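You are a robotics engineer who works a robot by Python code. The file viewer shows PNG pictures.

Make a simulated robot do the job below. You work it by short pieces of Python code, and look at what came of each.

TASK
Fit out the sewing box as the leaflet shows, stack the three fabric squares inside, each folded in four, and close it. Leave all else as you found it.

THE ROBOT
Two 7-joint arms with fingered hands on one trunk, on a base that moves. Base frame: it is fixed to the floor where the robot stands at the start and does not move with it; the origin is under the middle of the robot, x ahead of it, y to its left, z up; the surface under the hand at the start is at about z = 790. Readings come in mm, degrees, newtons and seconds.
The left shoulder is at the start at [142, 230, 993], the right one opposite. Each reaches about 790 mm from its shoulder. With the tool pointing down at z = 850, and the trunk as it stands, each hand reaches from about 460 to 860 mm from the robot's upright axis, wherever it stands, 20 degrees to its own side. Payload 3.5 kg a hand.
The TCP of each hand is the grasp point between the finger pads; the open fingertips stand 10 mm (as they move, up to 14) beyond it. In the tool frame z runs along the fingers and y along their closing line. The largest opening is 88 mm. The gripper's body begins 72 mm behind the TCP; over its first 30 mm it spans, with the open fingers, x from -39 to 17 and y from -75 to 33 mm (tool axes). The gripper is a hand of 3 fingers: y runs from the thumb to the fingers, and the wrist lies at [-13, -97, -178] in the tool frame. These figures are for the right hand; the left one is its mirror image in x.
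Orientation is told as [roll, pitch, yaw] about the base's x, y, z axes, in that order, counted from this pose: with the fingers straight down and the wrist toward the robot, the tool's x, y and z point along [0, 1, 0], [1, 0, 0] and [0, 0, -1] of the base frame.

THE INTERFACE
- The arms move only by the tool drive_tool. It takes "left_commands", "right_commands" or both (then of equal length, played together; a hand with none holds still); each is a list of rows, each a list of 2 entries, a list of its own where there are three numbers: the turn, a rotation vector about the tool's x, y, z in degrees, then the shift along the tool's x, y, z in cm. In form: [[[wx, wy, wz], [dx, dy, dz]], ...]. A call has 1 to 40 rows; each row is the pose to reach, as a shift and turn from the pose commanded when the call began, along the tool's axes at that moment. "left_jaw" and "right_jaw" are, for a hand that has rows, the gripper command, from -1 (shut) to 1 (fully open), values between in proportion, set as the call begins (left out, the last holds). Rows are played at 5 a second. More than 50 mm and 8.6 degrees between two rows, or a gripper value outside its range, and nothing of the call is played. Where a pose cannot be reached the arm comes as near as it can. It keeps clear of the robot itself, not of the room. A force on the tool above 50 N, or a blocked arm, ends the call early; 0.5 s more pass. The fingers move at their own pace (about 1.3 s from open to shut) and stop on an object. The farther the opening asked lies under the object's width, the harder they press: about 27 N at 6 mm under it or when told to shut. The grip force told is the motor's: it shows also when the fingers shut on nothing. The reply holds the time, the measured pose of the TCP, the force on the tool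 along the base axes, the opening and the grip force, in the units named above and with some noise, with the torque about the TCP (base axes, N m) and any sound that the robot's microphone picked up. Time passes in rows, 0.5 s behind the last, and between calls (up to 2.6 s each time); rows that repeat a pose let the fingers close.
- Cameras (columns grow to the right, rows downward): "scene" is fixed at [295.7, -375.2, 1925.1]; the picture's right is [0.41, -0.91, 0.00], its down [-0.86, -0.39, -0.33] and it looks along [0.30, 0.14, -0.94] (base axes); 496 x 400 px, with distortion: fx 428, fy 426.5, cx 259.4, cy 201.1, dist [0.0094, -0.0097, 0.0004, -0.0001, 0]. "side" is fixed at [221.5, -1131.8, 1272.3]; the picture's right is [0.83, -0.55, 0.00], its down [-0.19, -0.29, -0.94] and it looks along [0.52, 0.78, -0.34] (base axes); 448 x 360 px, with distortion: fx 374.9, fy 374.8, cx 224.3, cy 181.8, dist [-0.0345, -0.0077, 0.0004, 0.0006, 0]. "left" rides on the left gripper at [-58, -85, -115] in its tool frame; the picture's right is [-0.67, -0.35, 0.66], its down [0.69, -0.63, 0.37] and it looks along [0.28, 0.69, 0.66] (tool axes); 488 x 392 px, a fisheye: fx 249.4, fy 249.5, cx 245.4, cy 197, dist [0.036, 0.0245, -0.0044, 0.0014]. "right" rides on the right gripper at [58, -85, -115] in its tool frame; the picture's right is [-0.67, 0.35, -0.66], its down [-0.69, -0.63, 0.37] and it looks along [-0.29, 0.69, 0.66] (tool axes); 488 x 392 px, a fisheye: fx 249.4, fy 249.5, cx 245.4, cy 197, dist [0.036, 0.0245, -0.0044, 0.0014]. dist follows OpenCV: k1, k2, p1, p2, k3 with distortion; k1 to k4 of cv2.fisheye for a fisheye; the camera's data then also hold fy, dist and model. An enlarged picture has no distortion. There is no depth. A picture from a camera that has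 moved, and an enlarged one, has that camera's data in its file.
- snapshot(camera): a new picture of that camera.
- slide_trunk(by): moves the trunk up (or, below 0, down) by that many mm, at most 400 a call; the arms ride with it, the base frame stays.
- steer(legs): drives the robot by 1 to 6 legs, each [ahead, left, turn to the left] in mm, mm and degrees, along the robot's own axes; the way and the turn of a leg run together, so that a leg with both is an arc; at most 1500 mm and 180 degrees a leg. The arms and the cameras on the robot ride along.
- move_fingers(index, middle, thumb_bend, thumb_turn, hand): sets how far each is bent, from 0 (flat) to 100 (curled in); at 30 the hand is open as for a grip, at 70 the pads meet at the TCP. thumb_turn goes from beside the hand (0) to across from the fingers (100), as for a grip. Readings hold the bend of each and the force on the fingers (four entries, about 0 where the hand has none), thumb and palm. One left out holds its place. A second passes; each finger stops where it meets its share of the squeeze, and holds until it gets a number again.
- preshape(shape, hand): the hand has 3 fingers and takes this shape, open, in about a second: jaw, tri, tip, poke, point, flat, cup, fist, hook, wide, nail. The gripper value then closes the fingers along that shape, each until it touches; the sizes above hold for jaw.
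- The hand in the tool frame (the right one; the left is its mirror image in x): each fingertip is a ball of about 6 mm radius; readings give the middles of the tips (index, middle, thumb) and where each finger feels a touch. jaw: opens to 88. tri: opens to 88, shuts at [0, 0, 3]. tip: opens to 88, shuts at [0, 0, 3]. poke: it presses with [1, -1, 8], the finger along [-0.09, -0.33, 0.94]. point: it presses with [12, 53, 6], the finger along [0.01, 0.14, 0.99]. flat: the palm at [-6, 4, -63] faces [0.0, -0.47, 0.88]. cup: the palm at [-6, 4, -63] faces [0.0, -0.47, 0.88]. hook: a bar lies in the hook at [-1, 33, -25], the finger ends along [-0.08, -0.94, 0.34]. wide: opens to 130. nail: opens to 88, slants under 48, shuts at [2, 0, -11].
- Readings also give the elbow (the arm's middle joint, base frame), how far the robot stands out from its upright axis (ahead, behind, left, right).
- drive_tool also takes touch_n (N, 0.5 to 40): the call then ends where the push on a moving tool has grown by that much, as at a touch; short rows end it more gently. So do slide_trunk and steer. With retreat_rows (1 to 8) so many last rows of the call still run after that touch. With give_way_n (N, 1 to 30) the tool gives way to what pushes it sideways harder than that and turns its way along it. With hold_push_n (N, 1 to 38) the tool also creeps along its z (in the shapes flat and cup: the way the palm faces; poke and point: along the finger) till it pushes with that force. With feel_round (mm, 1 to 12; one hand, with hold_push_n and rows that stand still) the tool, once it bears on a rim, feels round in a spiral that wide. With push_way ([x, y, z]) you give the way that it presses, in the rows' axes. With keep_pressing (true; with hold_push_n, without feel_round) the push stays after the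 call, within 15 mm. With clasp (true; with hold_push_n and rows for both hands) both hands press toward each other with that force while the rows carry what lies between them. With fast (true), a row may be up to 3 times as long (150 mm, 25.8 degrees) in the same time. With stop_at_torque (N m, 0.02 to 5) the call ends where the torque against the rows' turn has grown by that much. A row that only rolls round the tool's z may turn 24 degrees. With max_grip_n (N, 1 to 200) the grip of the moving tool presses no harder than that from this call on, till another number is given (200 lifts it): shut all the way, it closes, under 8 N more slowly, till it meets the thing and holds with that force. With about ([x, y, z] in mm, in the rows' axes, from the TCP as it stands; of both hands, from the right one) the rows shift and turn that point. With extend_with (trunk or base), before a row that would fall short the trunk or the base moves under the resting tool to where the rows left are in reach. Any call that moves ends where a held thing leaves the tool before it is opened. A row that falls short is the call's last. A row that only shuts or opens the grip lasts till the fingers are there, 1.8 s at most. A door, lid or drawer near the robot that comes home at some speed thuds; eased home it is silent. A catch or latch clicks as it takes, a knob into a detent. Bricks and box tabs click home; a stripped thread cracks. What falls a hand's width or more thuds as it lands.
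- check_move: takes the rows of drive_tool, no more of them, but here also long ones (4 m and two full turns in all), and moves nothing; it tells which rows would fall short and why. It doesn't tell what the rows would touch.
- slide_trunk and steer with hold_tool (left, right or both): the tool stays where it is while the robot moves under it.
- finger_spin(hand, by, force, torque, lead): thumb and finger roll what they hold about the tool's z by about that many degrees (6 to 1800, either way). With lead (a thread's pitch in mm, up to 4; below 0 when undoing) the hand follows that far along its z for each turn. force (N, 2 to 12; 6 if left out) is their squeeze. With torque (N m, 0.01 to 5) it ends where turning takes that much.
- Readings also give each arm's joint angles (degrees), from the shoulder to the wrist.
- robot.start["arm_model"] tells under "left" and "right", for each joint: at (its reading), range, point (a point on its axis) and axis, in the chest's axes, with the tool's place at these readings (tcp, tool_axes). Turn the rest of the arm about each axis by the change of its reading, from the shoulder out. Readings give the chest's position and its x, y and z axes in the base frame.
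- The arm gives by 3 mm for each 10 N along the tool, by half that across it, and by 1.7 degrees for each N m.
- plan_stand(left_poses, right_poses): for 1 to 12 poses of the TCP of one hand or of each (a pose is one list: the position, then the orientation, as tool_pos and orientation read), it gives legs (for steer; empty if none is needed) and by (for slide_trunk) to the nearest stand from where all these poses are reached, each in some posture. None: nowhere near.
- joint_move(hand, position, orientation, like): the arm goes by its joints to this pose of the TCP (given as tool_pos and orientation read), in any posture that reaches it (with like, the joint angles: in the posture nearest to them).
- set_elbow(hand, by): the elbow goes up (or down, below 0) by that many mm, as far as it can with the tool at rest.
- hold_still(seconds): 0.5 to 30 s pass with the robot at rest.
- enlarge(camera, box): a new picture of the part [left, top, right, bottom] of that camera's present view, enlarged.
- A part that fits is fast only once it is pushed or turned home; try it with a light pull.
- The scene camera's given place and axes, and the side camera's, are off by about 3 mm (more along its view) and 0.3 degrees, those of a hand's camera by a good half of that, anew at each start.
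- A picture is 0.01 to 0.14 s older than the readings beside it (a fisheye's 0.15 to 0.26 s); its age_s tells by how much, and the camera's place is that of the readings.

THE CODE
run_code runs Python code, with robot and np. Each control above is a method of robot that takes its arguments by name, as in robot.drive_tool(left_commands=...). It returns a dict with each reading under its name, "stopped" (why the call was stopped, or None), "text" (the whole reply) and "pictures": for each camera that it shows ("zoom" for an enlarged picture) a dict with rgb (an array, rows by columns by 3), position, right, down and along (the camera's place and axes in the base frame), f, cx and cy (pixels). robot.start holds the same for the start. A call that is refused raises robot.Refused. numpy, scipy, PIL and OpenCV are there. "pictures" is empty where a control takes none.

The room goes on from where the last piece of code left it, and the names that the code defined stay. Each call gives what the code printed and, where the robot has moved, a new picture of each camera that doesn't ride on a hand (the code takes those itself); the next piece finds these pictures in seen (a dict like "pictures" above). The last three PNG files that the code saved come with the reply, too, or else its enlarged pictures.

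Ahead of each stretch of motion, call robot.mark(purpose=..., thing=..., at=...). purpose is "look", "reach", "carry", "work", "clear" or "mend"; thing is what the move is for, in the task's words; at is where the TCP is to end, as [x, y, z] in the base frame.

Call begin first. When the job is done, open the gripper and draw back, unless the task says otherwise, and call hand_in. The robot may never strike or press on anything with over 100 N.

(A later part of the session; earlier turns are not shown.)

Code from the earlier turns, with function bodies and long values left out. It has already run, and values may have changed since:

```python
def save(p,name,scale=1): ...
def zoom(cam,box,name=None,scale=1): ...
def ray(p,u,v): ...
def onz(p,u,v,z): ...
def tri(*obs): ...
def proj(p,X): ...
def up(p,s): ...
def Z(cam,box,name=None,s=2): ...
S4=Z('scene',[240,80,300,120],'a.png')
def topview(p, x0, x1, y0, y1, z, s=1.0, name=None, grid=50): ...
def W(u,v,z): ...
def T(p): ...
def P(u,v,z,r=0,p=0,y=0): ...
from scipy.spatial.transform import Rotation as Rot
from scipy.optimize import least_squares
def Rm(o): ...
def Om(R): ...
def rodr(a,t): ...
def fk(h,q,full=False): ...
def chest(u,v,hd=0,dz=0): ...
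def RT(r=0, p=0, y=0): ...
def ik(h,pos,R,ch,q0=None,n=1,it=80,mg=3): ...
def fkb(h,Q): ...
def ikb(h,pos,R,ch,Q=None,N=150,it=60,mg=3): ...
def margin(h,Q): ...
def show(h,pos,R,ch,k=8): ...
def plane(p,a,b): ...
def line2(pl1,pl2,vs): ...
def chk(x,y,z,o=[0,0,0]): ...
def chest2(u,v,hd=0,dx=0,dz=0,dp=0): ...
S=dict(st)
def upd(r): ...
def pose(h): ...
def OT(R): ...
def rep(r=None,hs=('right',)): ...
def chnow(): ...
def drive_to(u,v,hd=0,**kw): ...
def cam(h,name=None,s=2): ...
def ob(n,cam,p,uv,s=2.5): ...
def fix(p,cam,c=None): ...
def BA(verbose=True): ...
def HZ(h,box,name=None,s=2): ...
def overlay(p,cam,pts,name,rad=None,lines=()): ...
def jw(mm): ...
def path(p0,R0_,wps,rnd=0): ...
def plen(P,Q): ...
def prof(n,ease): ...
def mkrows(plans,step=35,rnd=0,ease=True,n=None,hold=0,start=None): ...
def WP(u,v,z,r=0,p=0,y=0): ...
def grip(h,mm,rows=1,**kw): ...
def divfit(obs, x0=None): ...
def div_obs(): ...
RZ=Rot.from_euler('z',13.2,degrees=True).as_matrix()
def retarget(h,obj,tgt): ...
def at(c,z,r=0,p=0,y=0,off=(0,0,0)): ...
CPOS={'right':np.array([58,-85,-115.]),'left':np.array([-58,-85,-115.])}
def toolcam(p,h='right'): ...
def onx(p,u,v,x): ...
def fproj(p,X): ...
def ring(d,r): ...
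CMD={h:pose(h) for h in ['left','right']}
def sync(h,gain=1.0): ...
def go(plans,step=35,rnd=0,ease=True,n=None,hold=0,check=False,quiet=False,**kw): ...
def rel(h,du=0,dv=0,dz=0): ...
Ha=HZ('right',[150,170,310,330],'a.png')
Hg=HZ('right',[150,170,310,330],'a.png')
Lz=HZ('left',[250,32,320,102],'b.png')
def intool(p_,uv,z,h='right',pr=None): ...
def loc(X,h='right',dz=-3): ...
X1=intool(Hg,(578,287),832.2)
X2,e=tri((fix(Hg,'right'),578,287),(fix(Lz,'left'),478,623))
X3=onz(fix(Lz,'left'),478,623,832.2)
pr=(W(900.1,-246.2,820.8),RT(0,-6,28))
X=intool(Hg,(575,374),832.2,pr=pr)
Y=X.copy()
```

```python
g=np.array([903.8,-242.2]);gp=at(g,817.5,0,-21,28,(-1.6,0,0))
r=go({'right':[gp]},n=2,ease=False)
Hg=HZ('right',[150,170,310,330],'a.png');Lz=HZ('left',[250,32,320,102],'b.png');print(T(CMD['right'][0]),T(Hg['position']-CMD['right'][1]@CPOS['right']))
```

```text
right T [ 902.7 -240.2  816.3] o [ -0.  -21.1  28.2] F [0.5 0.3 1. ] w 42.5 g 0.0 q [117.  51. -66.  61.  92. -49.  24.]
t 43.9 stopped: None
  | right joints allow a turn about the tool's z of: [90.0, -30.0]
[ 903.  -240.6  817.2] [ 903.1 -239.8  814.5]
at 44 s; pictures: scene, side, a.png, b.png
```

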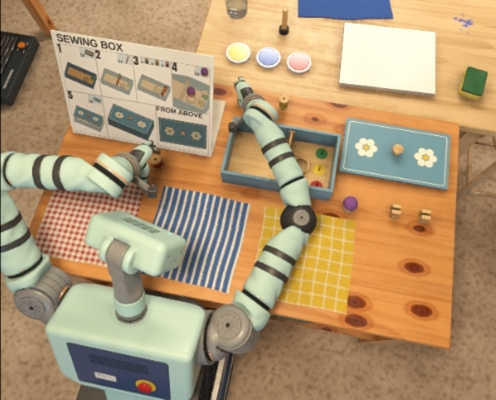

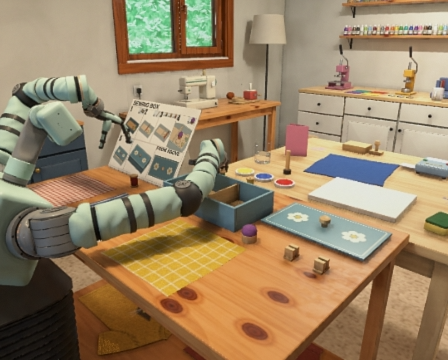

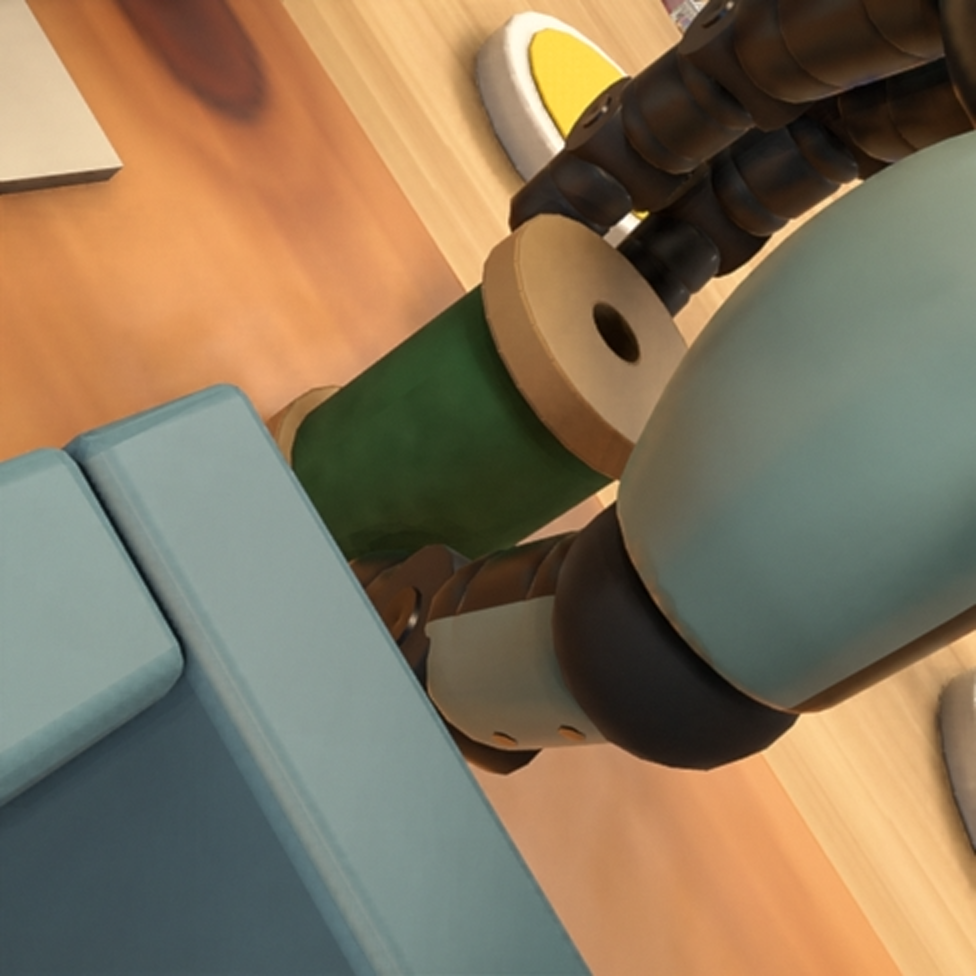

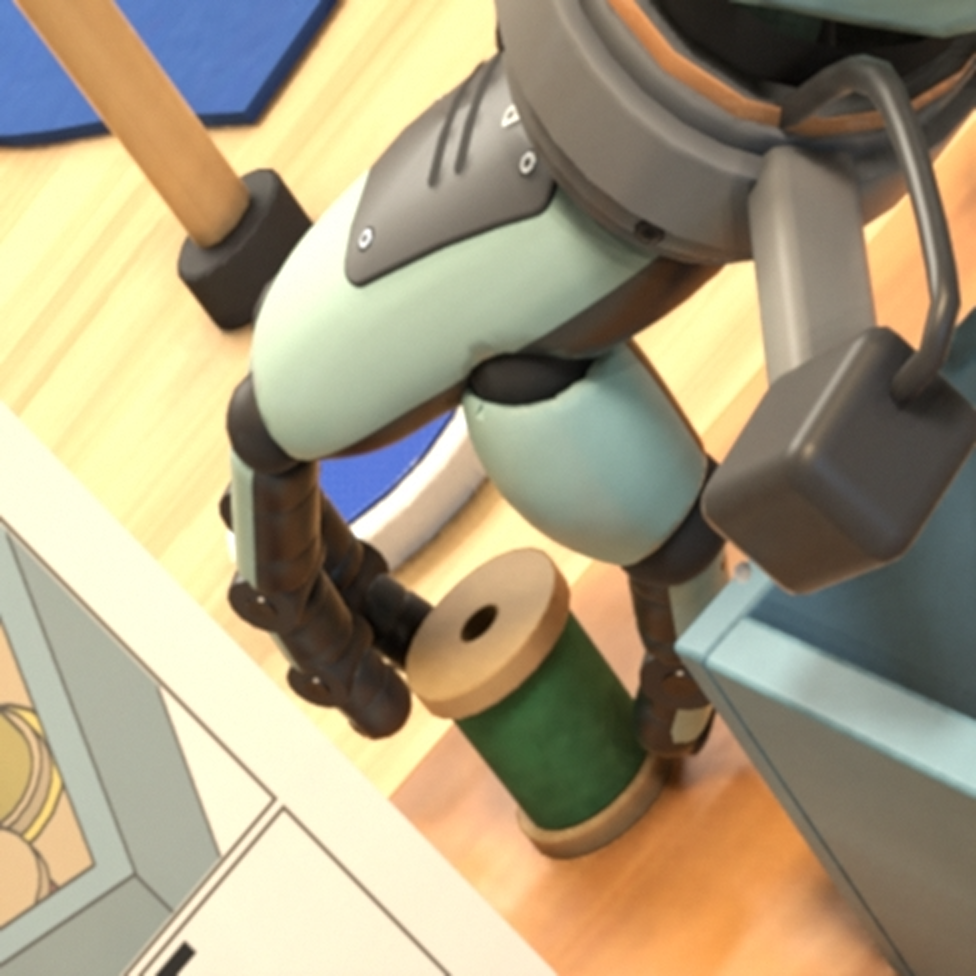

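```python
tc=toolcam(Hg)
for x in (-3,-1.5,0):
    Y=onx(tc,616,332,x);print(Y,'height',(CMD['right'][1]@Y)[2])
r=upd(robot.drive_tool(right_commands=[[[0,0,0],[0,0,0]]]*6,right_jaw=-1,max_grip_n=10));rep(r);print(S['right_fingertips'],S['right_finger forces'])
Hg=HZ('right',[150,170,310,330],'a.png');Lz=HZ('left',[250,32,320,102],'b.png')
```

```text
[ -3.    7.8 -12.4] height 14.398485176476008
[ -1.5   5.5 -15.1] height 16.033434996552284
[  0.    3.1 -17.7] height 17.668384816628578
right T [ 902.4 -240.4  817. ] o [  0.1 -21.1  28.2] F [0.3 0.  0.6] w 21.3 g 9.3 q [117.  51. -66.  61.  92. -49.  24.]
t 45.9 stopped: None
  | right joints allow a turn about the tool's z of: [90.0, -30.0]
[[4.9, 17.0, 2.4], [-9.3, 15.0, 2.4], [0.3, -19.1, 2.9]] [6.5, 2.7, 0.0, 0.1, 8.4, 0.1]
at 46 s; pictures: scene, side, a.png, b.png
```

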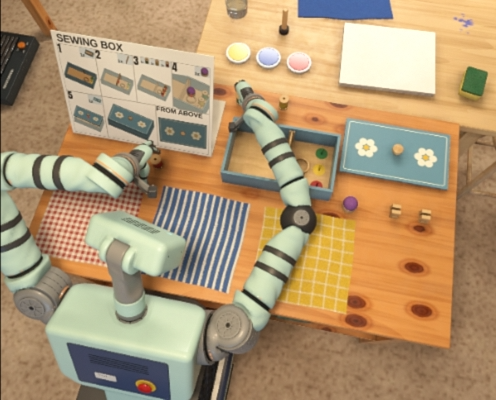

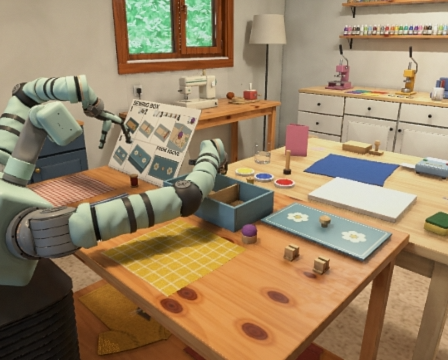

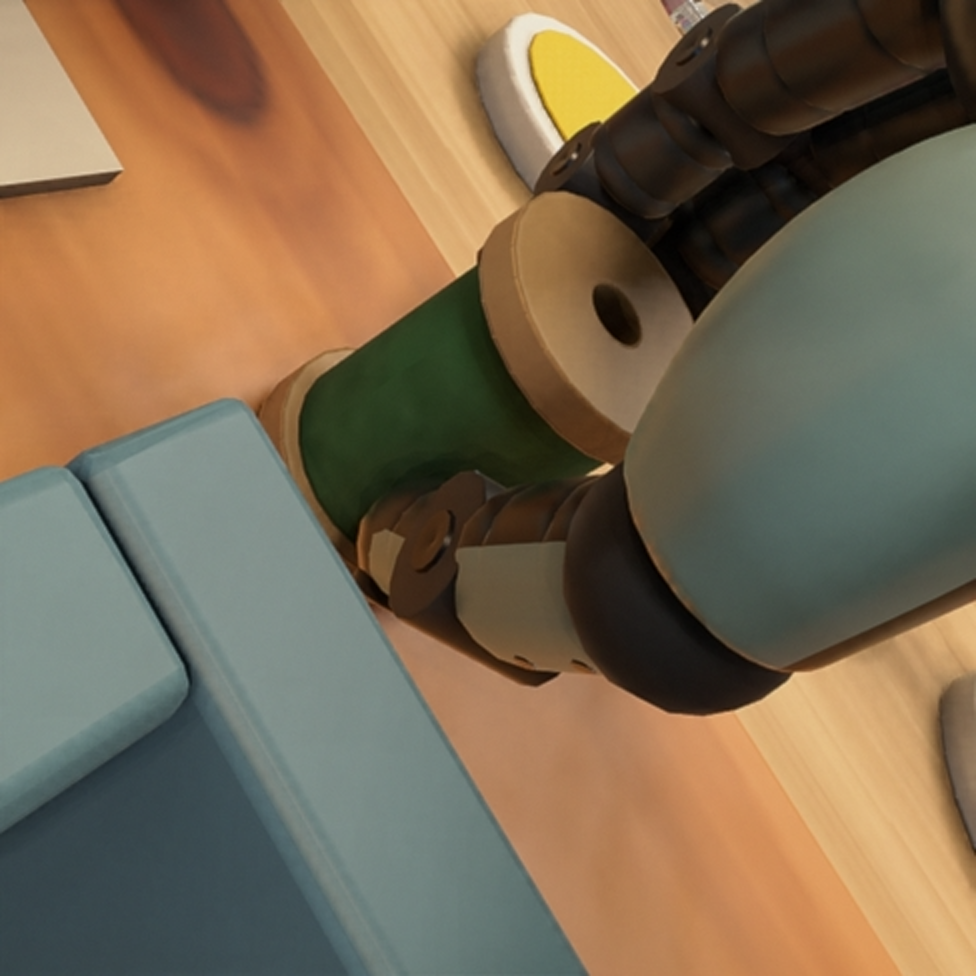

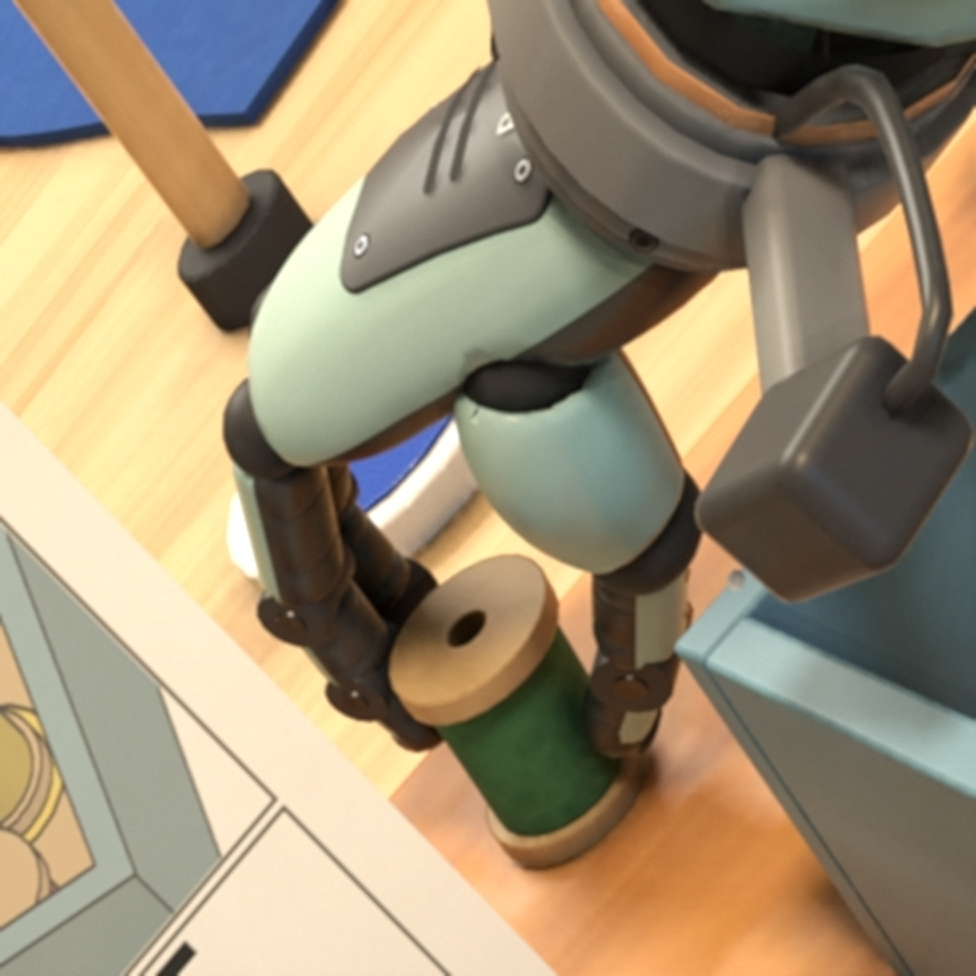

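```python
PEG={'green':np.array([772.4,-505.1]),'yellow':np.array([720.6,-504.9]),'red':np.array([668.8,-504.7])}
robot.mark(purpose='carry',thing='green spool',at=W(772.4,-505,823).tolist())
hv=at(PEG['green']+[0,2],872,0,-21,-88,(-1.2,0,0))
plan={'right':[WP(900,-244,855,0,-21,27),WP(865,-300,908,0,-21,12),(hv[0]+W(0,8,36),hv[1]),hv]}
t=go(plan,rnd=15,check=True)
if t.startswith('every'):
    r=go(plan,rnd=15,hold=1);print(S['right_fingertips'],S['right_finger forces'])
    Hg=HZ('right',[140,170,300,330],'a.png');Z('side',[205,150,275,205],'b.png')
```

```text
22 rows: every row is in reach
right T [ 774.2 -503.1  871.1] o [  0.1 -21.  -88.2] F [-0.4 -0.2  0.1] w 21.4 g 9.9 q [ 147.   56. -118.   64.  126. -138.  163.]
t 50.9 stopped: None
  | right joints allow a turn about the tool's z of: [20.0, -170.0]
[[4.9, 17.0, 2.4], [-9.0, 14.2, 3.1], [-1.2, -17.5, 2.0]] [7.1, 2.3, 0.1, 0.0, 9.0, 0.1]
at 51 s; pictures: scene, side, a.png, b.png
```

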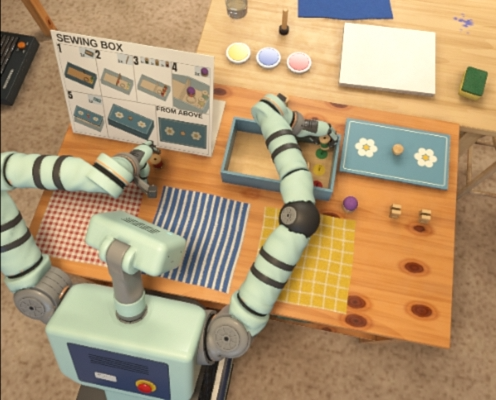

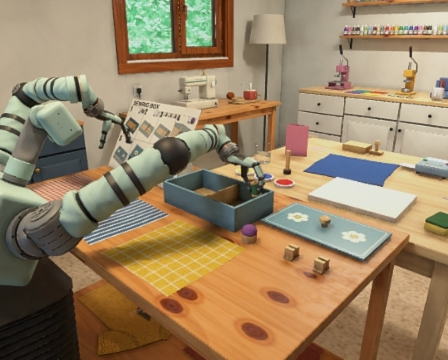

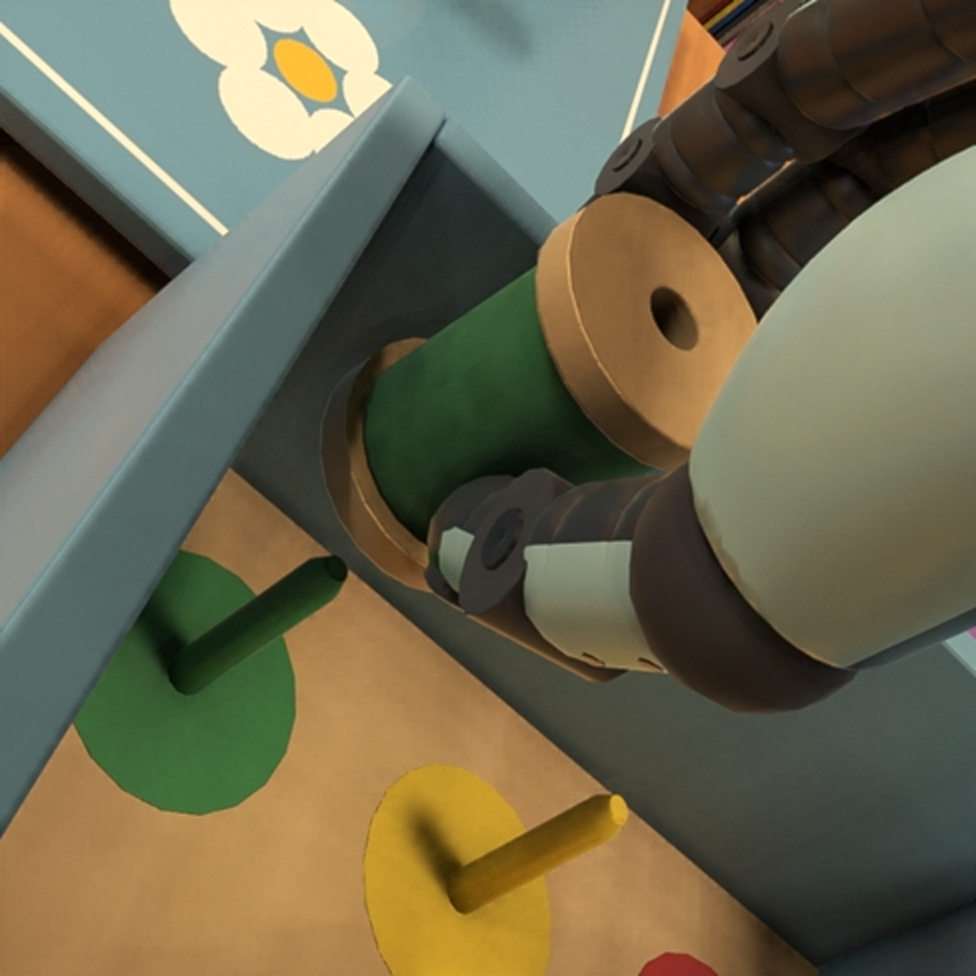

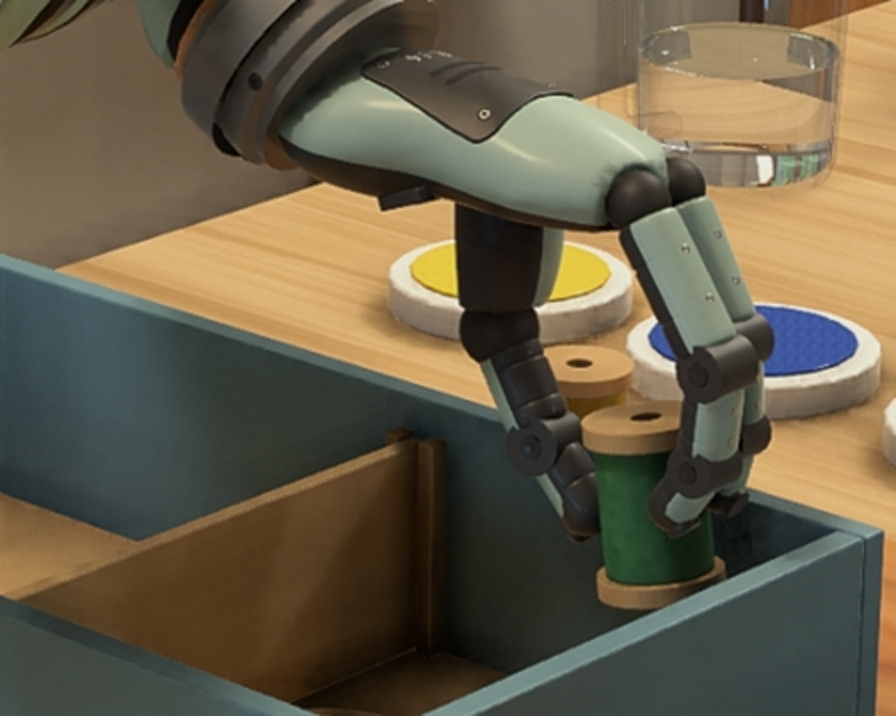

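```python
Dg=Z('side',[205,150,275,205]);Sg=Z('scene',[295,120,350,170],'a.png')
f4=fix(S4,'scene');print('dia',np.linalg.norm(onz(f4,243,262,832.2)-onz(f4,408,262,832.2)),'hole',np.linalg.norm(onz(f4,305,260,832.2)-onz(f4,345,260,832.2)))
```

```text
dia 29.73107073715296 hole 7.208330130344827
at 51 s; pictures: a.png
```

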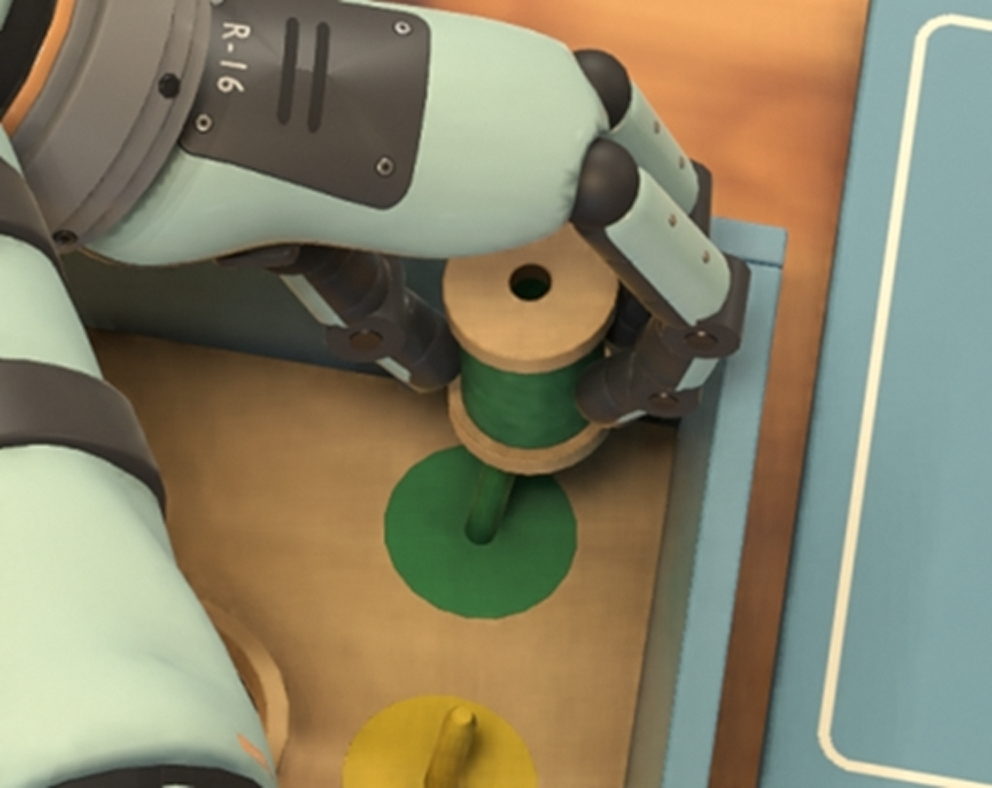

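```python
ANG=np.linspace(0,2*np.pi,361)
def circ(x,h,r):
    Ro=Rot.from_euler('xy',x[3:5],degrees=True)
    return (x[:3]+Ro.apply(np.stack([r*np.cos(ANG),r*np.sin(ANG),np.full_like(ANG,h)],1)))@RZ.T
def projN(p,X):
    d=X-p['position'];z=d@p['along'];return np.stack([p['cx']+p['f']*(d@p['right'])/z,p['cy']+p.get('fy',p['f'])*(d@p['down'])/z],-1)
def sdist(C,uv):
    i=np.argmin(((C[:-1]-uv)**2).sum(1));t=C[i+1]-C[i-1 if i else -2];t/=np.linalg.norm(t);return (uv-C[i])@np.array([t[1],-t[0]])
def spoolfit(views,peg,x0,Hs=41.4,Rs=14.9,show=None):
    """views: list of (pic, dict(hole=,top=[],topl=[],botu=[],bot=[],tip=,base=),sigma)"""
    def f(x):
        r=[];pg=x[5:7]
        for k,(p,d,s) in enumerate(views):
            q=dict(p);q['position']=p['position']+x[9+3*k:12+3*k];H_,R_=x[7],x[8]
            if 'hole' in d:r+=list((projN(q,circ(x,H_,0)[0])-d['hole'])/s*1.5)
            for key,h in [('top',H_),('topl',H_-5),('botu',5),('bot',0)]:
                if key in d:
                    C=projN(q,circ(x,h,R_));r+=[sdist(C,np.array(uv,float))/s for uv in d[key]]
            for key,z in [('tip',827.4),('base',797.4)]:
                if key in d:r+=list((proj(q,W(*pg,z))-d[key])/s*1.5)
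        return np.r_[r,(x[5:7]-peg)/1.0,(x[7]-Hs)/.3,(x[8]-Rs)/.15,x[9:]/.7]
    r=least_squares(f,np.r_[x0,peg,Hs,Rs,np.zeros(3*len(views))],loss='soft_l1');x=r.x
    print('spool bottom',x[:3],'tilt',x[3:5],'peg',x[5:7],'offset',x[:2]-x[5:7],'dims',x[7:9],'cam',x[9:],'rms',np.sqrt((r.fun**2).mean()).round(2))
    return x
x=spoolfit([(fix(Hg,'right'),dict(hole=(674,318),top=[(575,230),(568,280),(590,350),(640,415),(690,448),(640,197),(720,250)],topl=[(537,280),(560,365),(600,425),(660,468)],bot=[(321,440),(335,505),(370,560),(410,586)],botu=[(347,430),(360,495),(395,547),(405,340)],tip=(336,569),base=(190,676)),3),
 (fix(Sg,'scene'),dict(hole=(530,283),top=[(444,290),(530,358)],bot=[(530,475),(490,467),(570,466)],base=(481,530)),2.5),
 (fix(Dg,'side'),dict(hole=(646,416),top=[(582,425)],bot=[(650,610),(599,594),(724,580)]),2.5)],PEG['green'],[774,-504,846,0,0])
```

```text
spool bottom [ 775.6 -507.7  846.1] tilt [-8.9  0.4] peg [ 772.9 -505.2] offset [ 2.7 -2.5] dims [42.  14.9] cam [ 0.5 -0.2 -0.2 -0.2  0.  -0.1 -0.6  0.2 -0.4] rms 0.66
at 51 s; pictures: none, as the robot has not moved
```

```python
def retarget(h,obj,tgt):
    p,R=CMD[h];Ro=Rot.from_euler('xyz',obj[3:6],degrees=True).as_matrix();Rt=Rot.from_euler('xyz',tgt[3:6],degrees=True).as_matrix()
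    D=RZ@Rt@Ro.T@RZ.T
    return W(*tgt[:3])+D@(p-W(*obj[:3])),D@R
tp=retarget('right',[*x[:5],0],[x[5],x[6]-.2,831.5,-3,0,0]);print(T(tp[0]),OT(tp[1]))
r=go({'right':[tp]},n=4,hold=1,touch_n=3)
Hg=HZ('right',[140,170,300,330],'a.png');Sg=Z('scene',[295,120,350,170],'b.png');Dg=Z('side',[205,150,275,205],'c.png')
```

```text
[ 770.8 -503.4  857.5] [  0.6 -15.1 -88.3]
right T [ 770.  -503.8  856.5] o [  1.  -15.1 -88.2] F [ 0.3  1.1 -0.3] w 20.7 g 10.5 q [ 147.   59. -116.   66.  126. -134.  162.]
t 52.3 stopped: None
  | right joints allow a turn about the tool's z of: [20.0, -170.0]
at 52 s; pictures: scene, side, a.png, b.png, c.png
```

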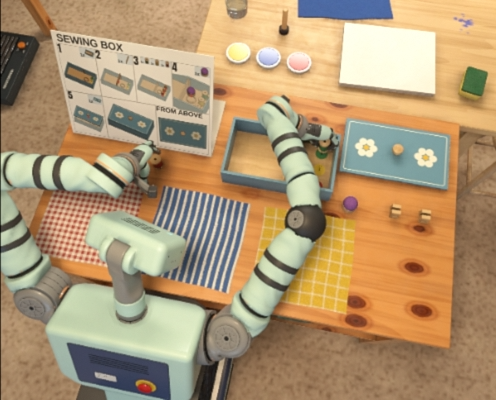

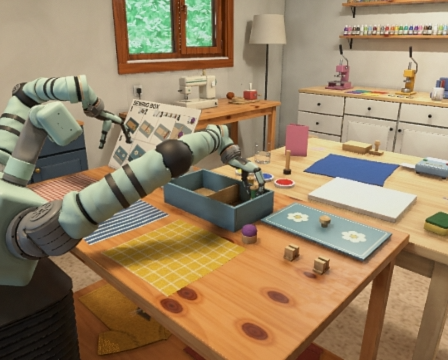

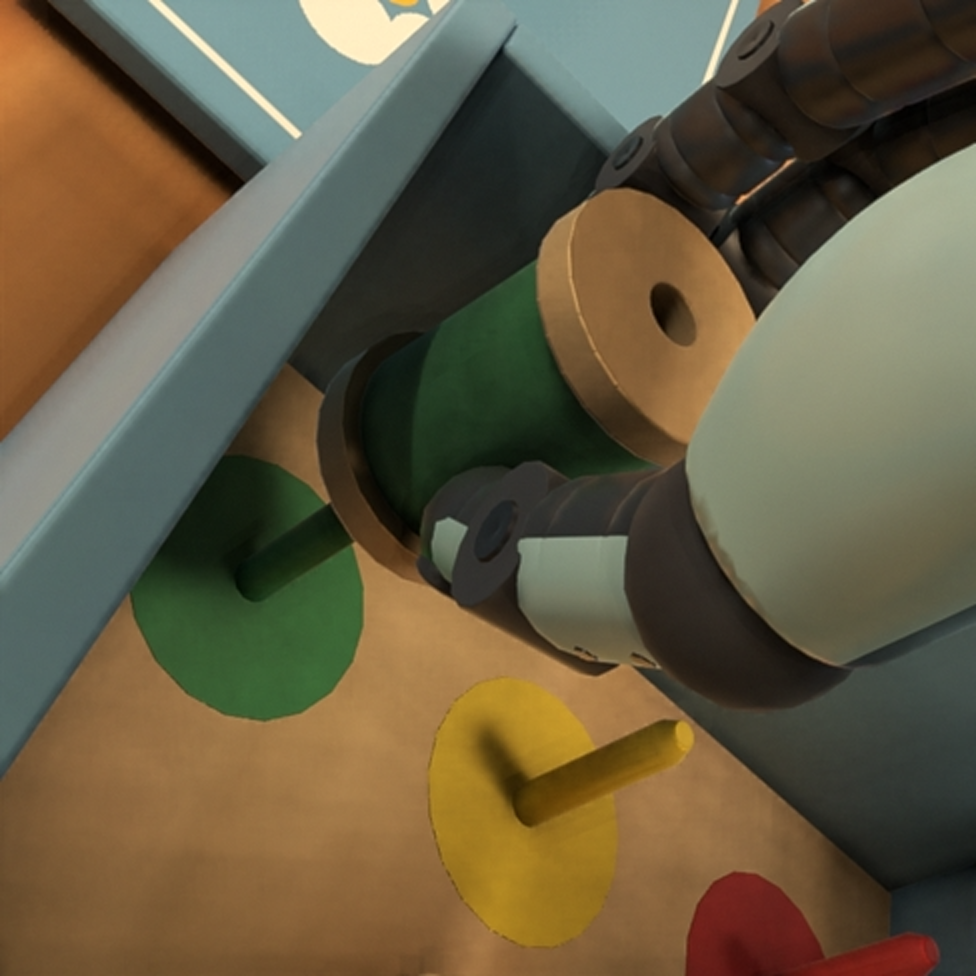

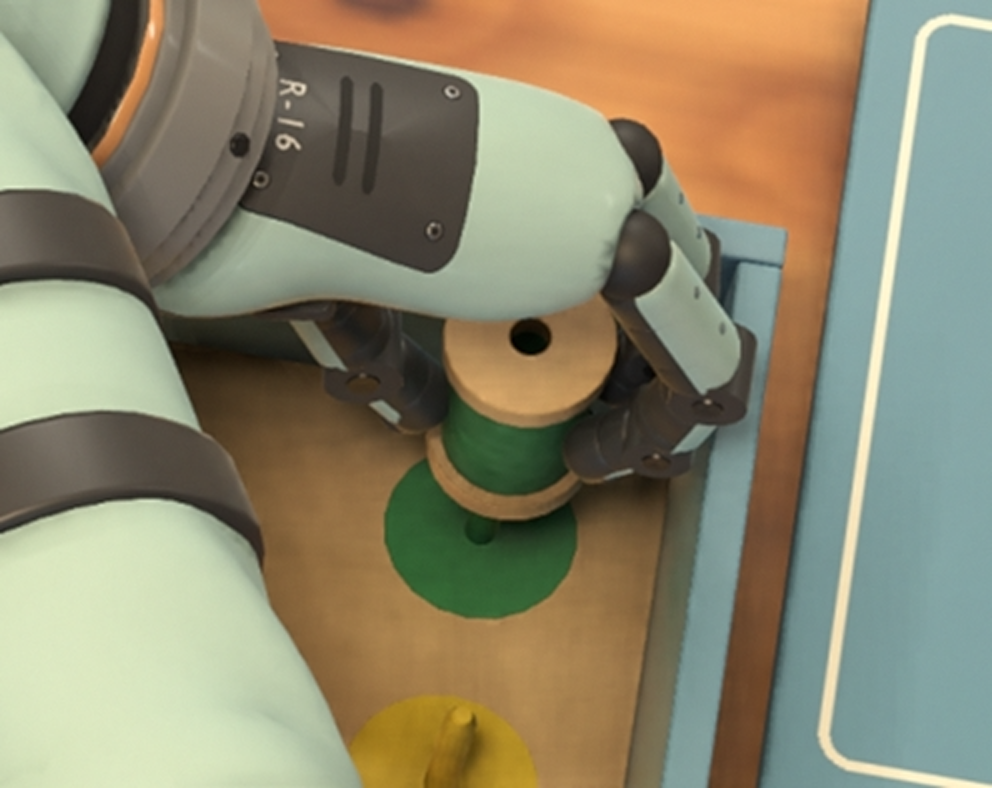

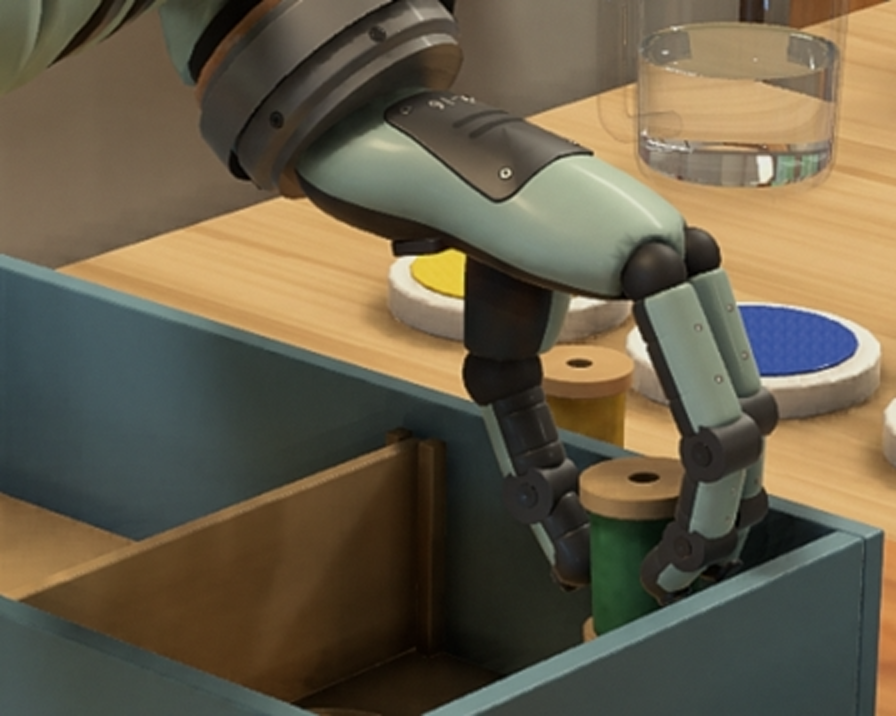

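```python
x=spoolfit([(fix(Hg,'right'),dict(hole=(673,314),top=[(575,226),(568,276),(590,346),(640,411),(640,192),(720,246)],topl=[(536,278),(559,362),(599,421),(660,466)],bot=[(317,440),(332,505),(368,556),(410,581)],base=(254,581)),3),
 (fix(Sg,'scene'),dict(hole=(530,337),top=[(444,345),(530,412),(616,335)],bot=[(510,520),(470,511),(550,511)],base=(481,530)),2.5),
 (fix(Dg,'side'),dict(hole=(643,478),top=[(579,483),(640,458)]),2.5)],PEG['green'],[772,-505,831,-3,0])
```

```text
spool bottom [ 773.1 -505.4  832.7] tilt [-2.9 -0.7] peg [ 773. -505.] offset [ 0.1 -0.4] dims [41.7 14.9] cam [ 0.4 -1.2  0.1 -0.2  0.1 -0.1 -0.5  0.4  0.1] rms 0.62
at 52 s; pictures: none, as the robot has not moved
```

```python
r=go({'right':[rel('right',0,0,-38)]},n=10,ease=False,touch_n=3)
Hg=HZ('right',[140,170,300,330],'a.png');Sg=Z('scene',[295,120,350,170],'b.png')
```

```text
right T [ 769.7 -502.6  833.2] o [  0.9 -15.2 -88.2] F [ 1.5  1.1 -0.4] w 20.1 g 10.3 q [ 145.   59. -116.   69.  125. -132.  164.]
t 54.3 stopped: stopped in row 8 (right hand): the force on the tool changed by as much as was asked; the commanded pose now lies on the row's line, as far along as the tool got
  | right joints allow a turn about the tool's z of: [20.0, -170.0]
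  | stopped in row 8 (right hand): the force on the tool changed by as much as was asked; the commanded pose now lies on the row's line, as far along as the tool got
at 54 s; pictures: scene, side, a.png, b.png
```

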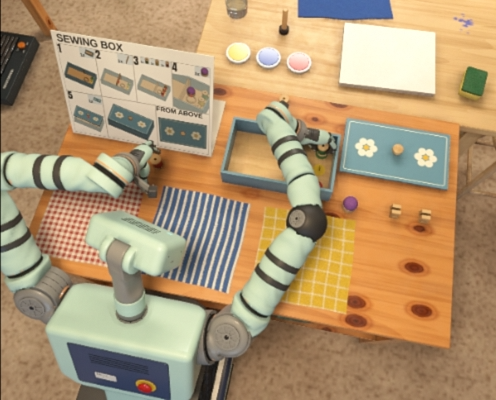

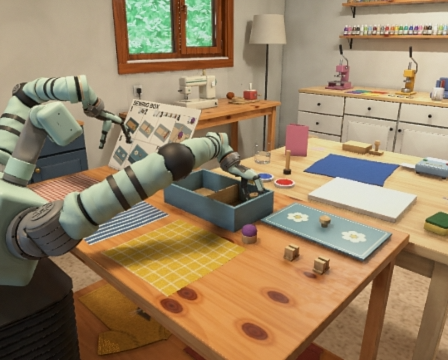

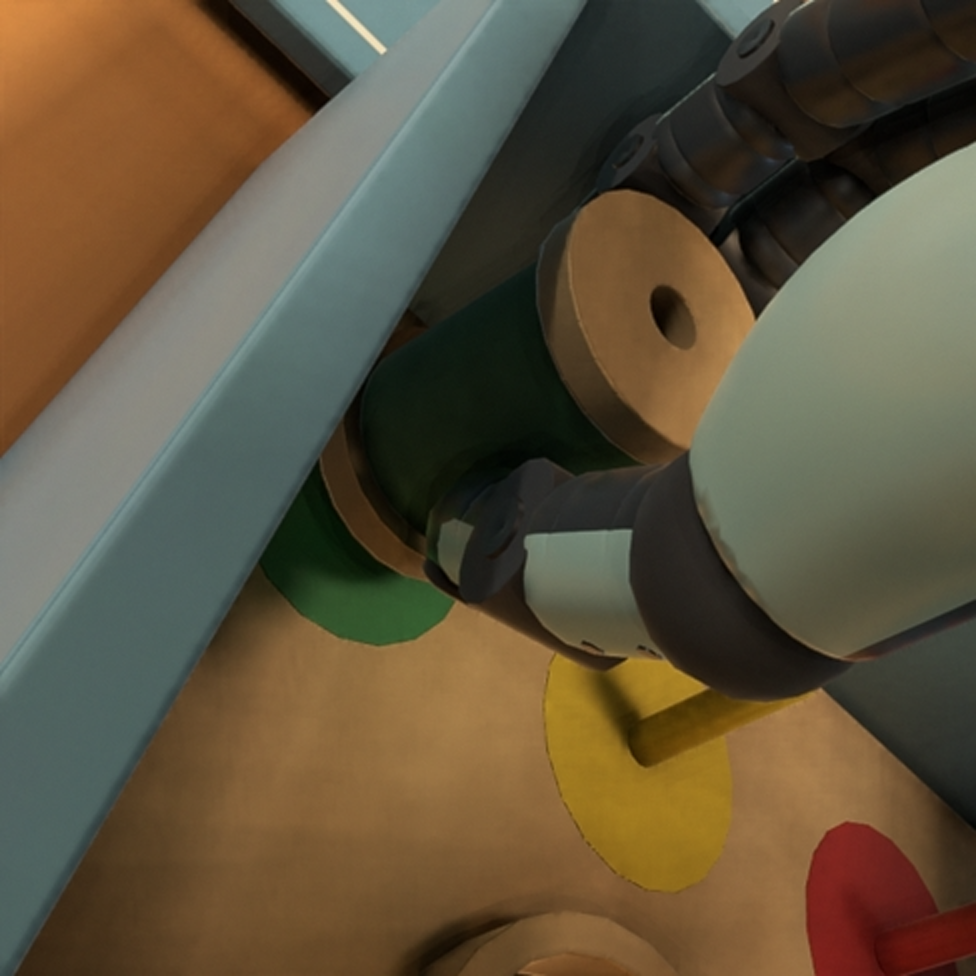

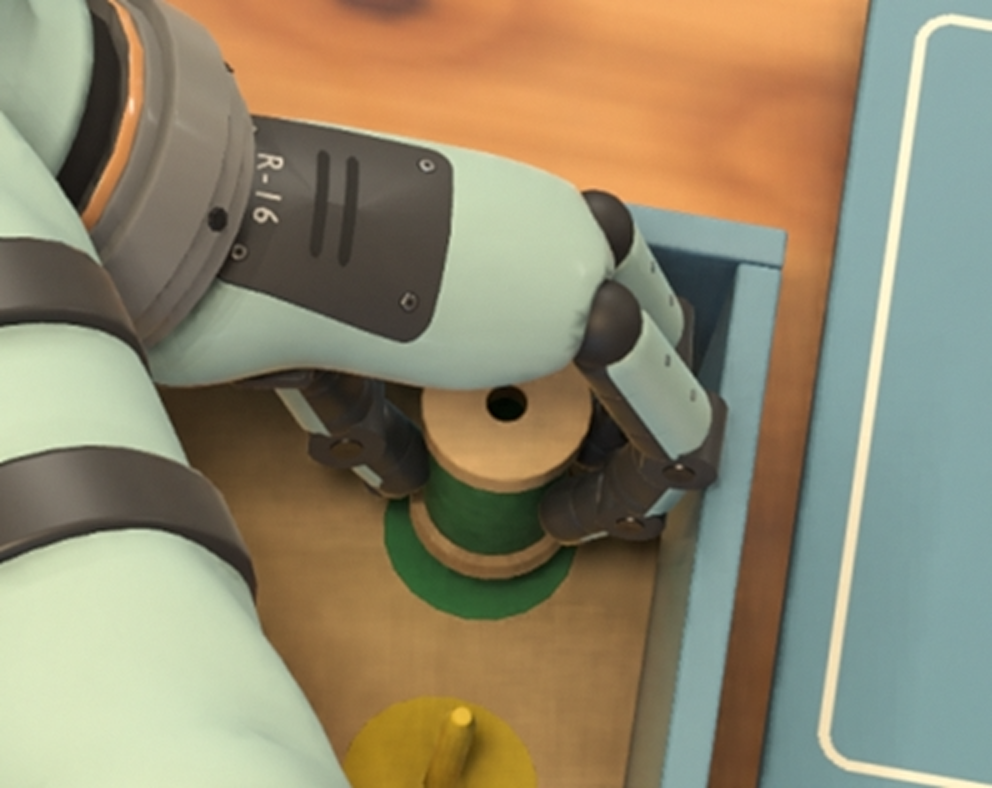

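```python
robot.mark(purpose='clear',thing='green spool',at=W(770,-504,885).tolist())
r=go({'right':[WP(770.3,-503.6,834,0,-23,-88)]},n=3,hold=1,ease=False,right_jaw=jw(34))
print(S['right_fingertips'],S['right_finger forces'])
Hg=HZ('right',[140,170,300,330],'a.png');Sg=Z('scene',[295,120,350,170],'b.png')
```

```text
right T [ 769.7 -503.5  834.7] o [  0.1 -22.6 -88. ] F [-0.8  2.  -0.5] w 32.2 g 0.0 q [ 145.   56. -120.   69.  124. -135.  167.]
t 55.6 stopped: None
  | right joints allow a turn about the tool's z of: [20.0, -180.0]
[[4.9, 24.6, 2.7], [-9.5, 21.2, 3.1], [-0.3, -24.3, 2.1]] [0.0, 1.8, 0.0, 0.1, 0.1, 0.0]
at 56 s; pictures: scene, side, a.png, b.png
```

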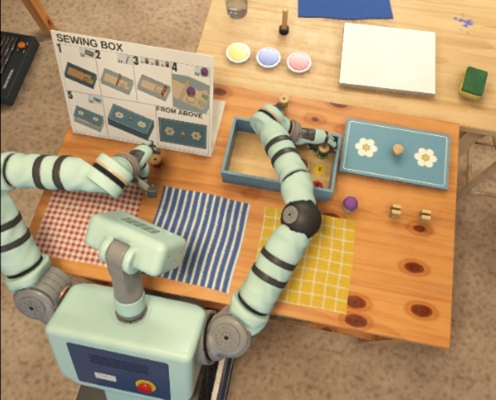

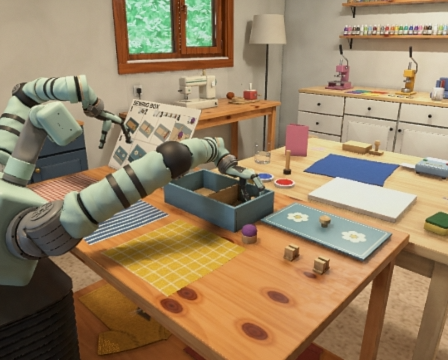

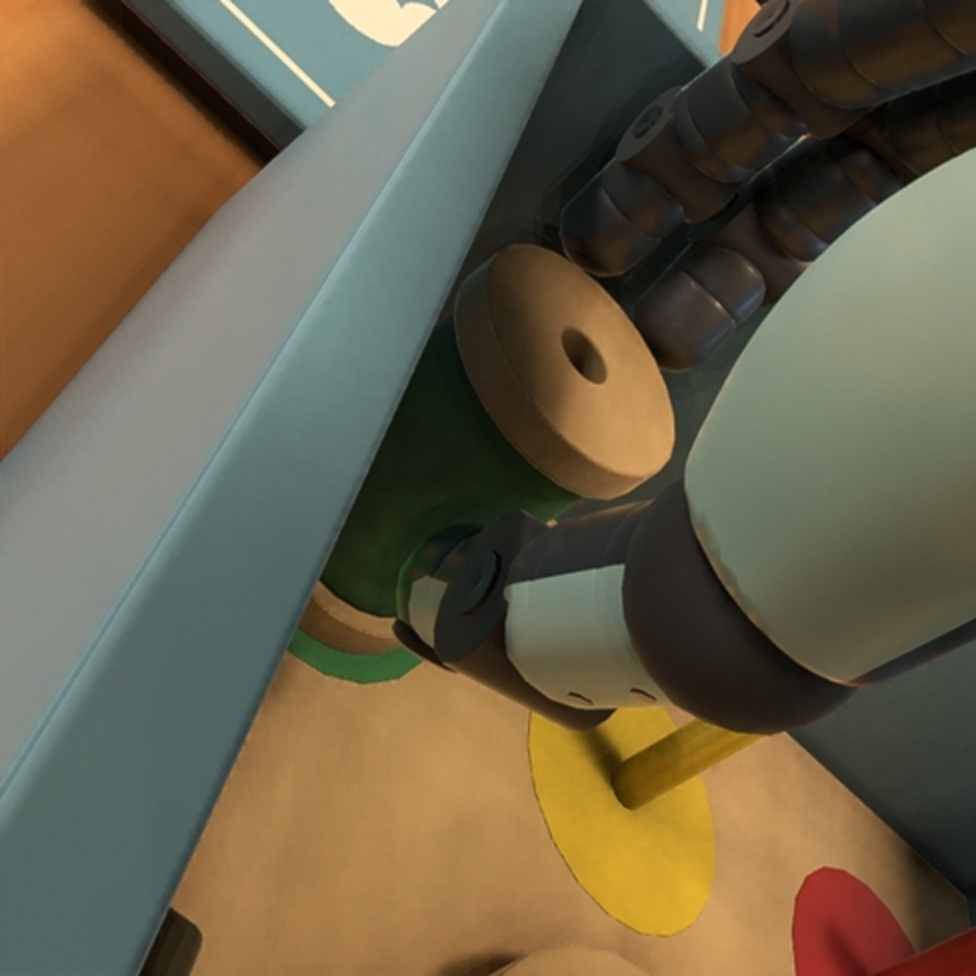

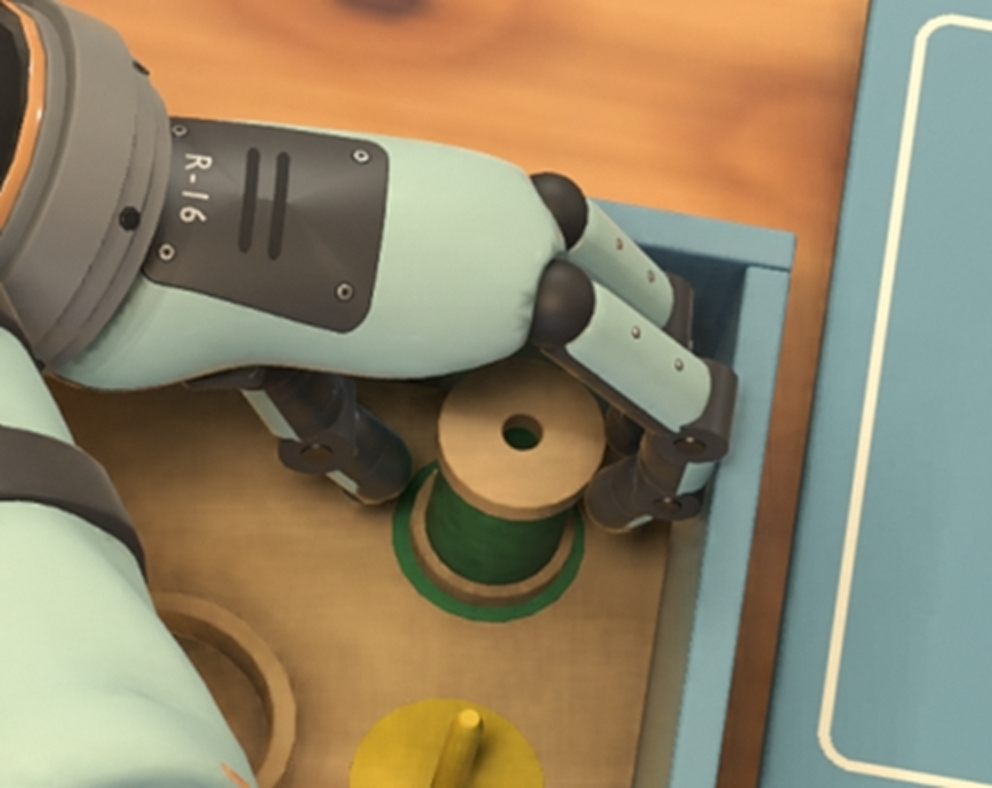

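```python
r=go({'right':[rel('right',0,2,22)]},n=3,ease=False,quiet=True);print(r['stopped'],S['right_finger forces'])
robot.mark(purpose='reach',thing='yellow spool',at=W(914.6,-367,820).tolist())
Y=np.array([914.6,-368.6]);gp=at(Y,820.5,0,-10,0,(-1.6,0,0))
plan={'right':[WP(775,-498,900,0,-21,-82),(gp[0]+W(-25,-12,75),RT(0,-12,-8)),(gp[0]+W(0,0,36),gp[1])]}
t=go(plan,rnd=15,check=True)
if t.startswith('every'):
    r=go(plan,rnd=15,hold=1,right_jaw=jw(52))
    Hg=HZ('right',[140,170,300,330],'a.png');Sg=Z('scene',[270,115,350,205],'b.png')
```

```text
None [0.0, 0.0, 0.0, 0.0, 0.0, 0.0]
16 rows: every row is in reach
right T [ 916.3 -369.5  855.9] o [ 0.1 -9.8 -0. ] F [ 0.9 -1.   0.9] w 53.0 g 0.1 q [129.  52. -78.  45.  98. -69.  44.]
t 60.6 stopped: None
  | right joints allow a turn about the tool's z of: [40.0, -30.0]
at 61 s; pictures: scene, side, a.png, b.png
```

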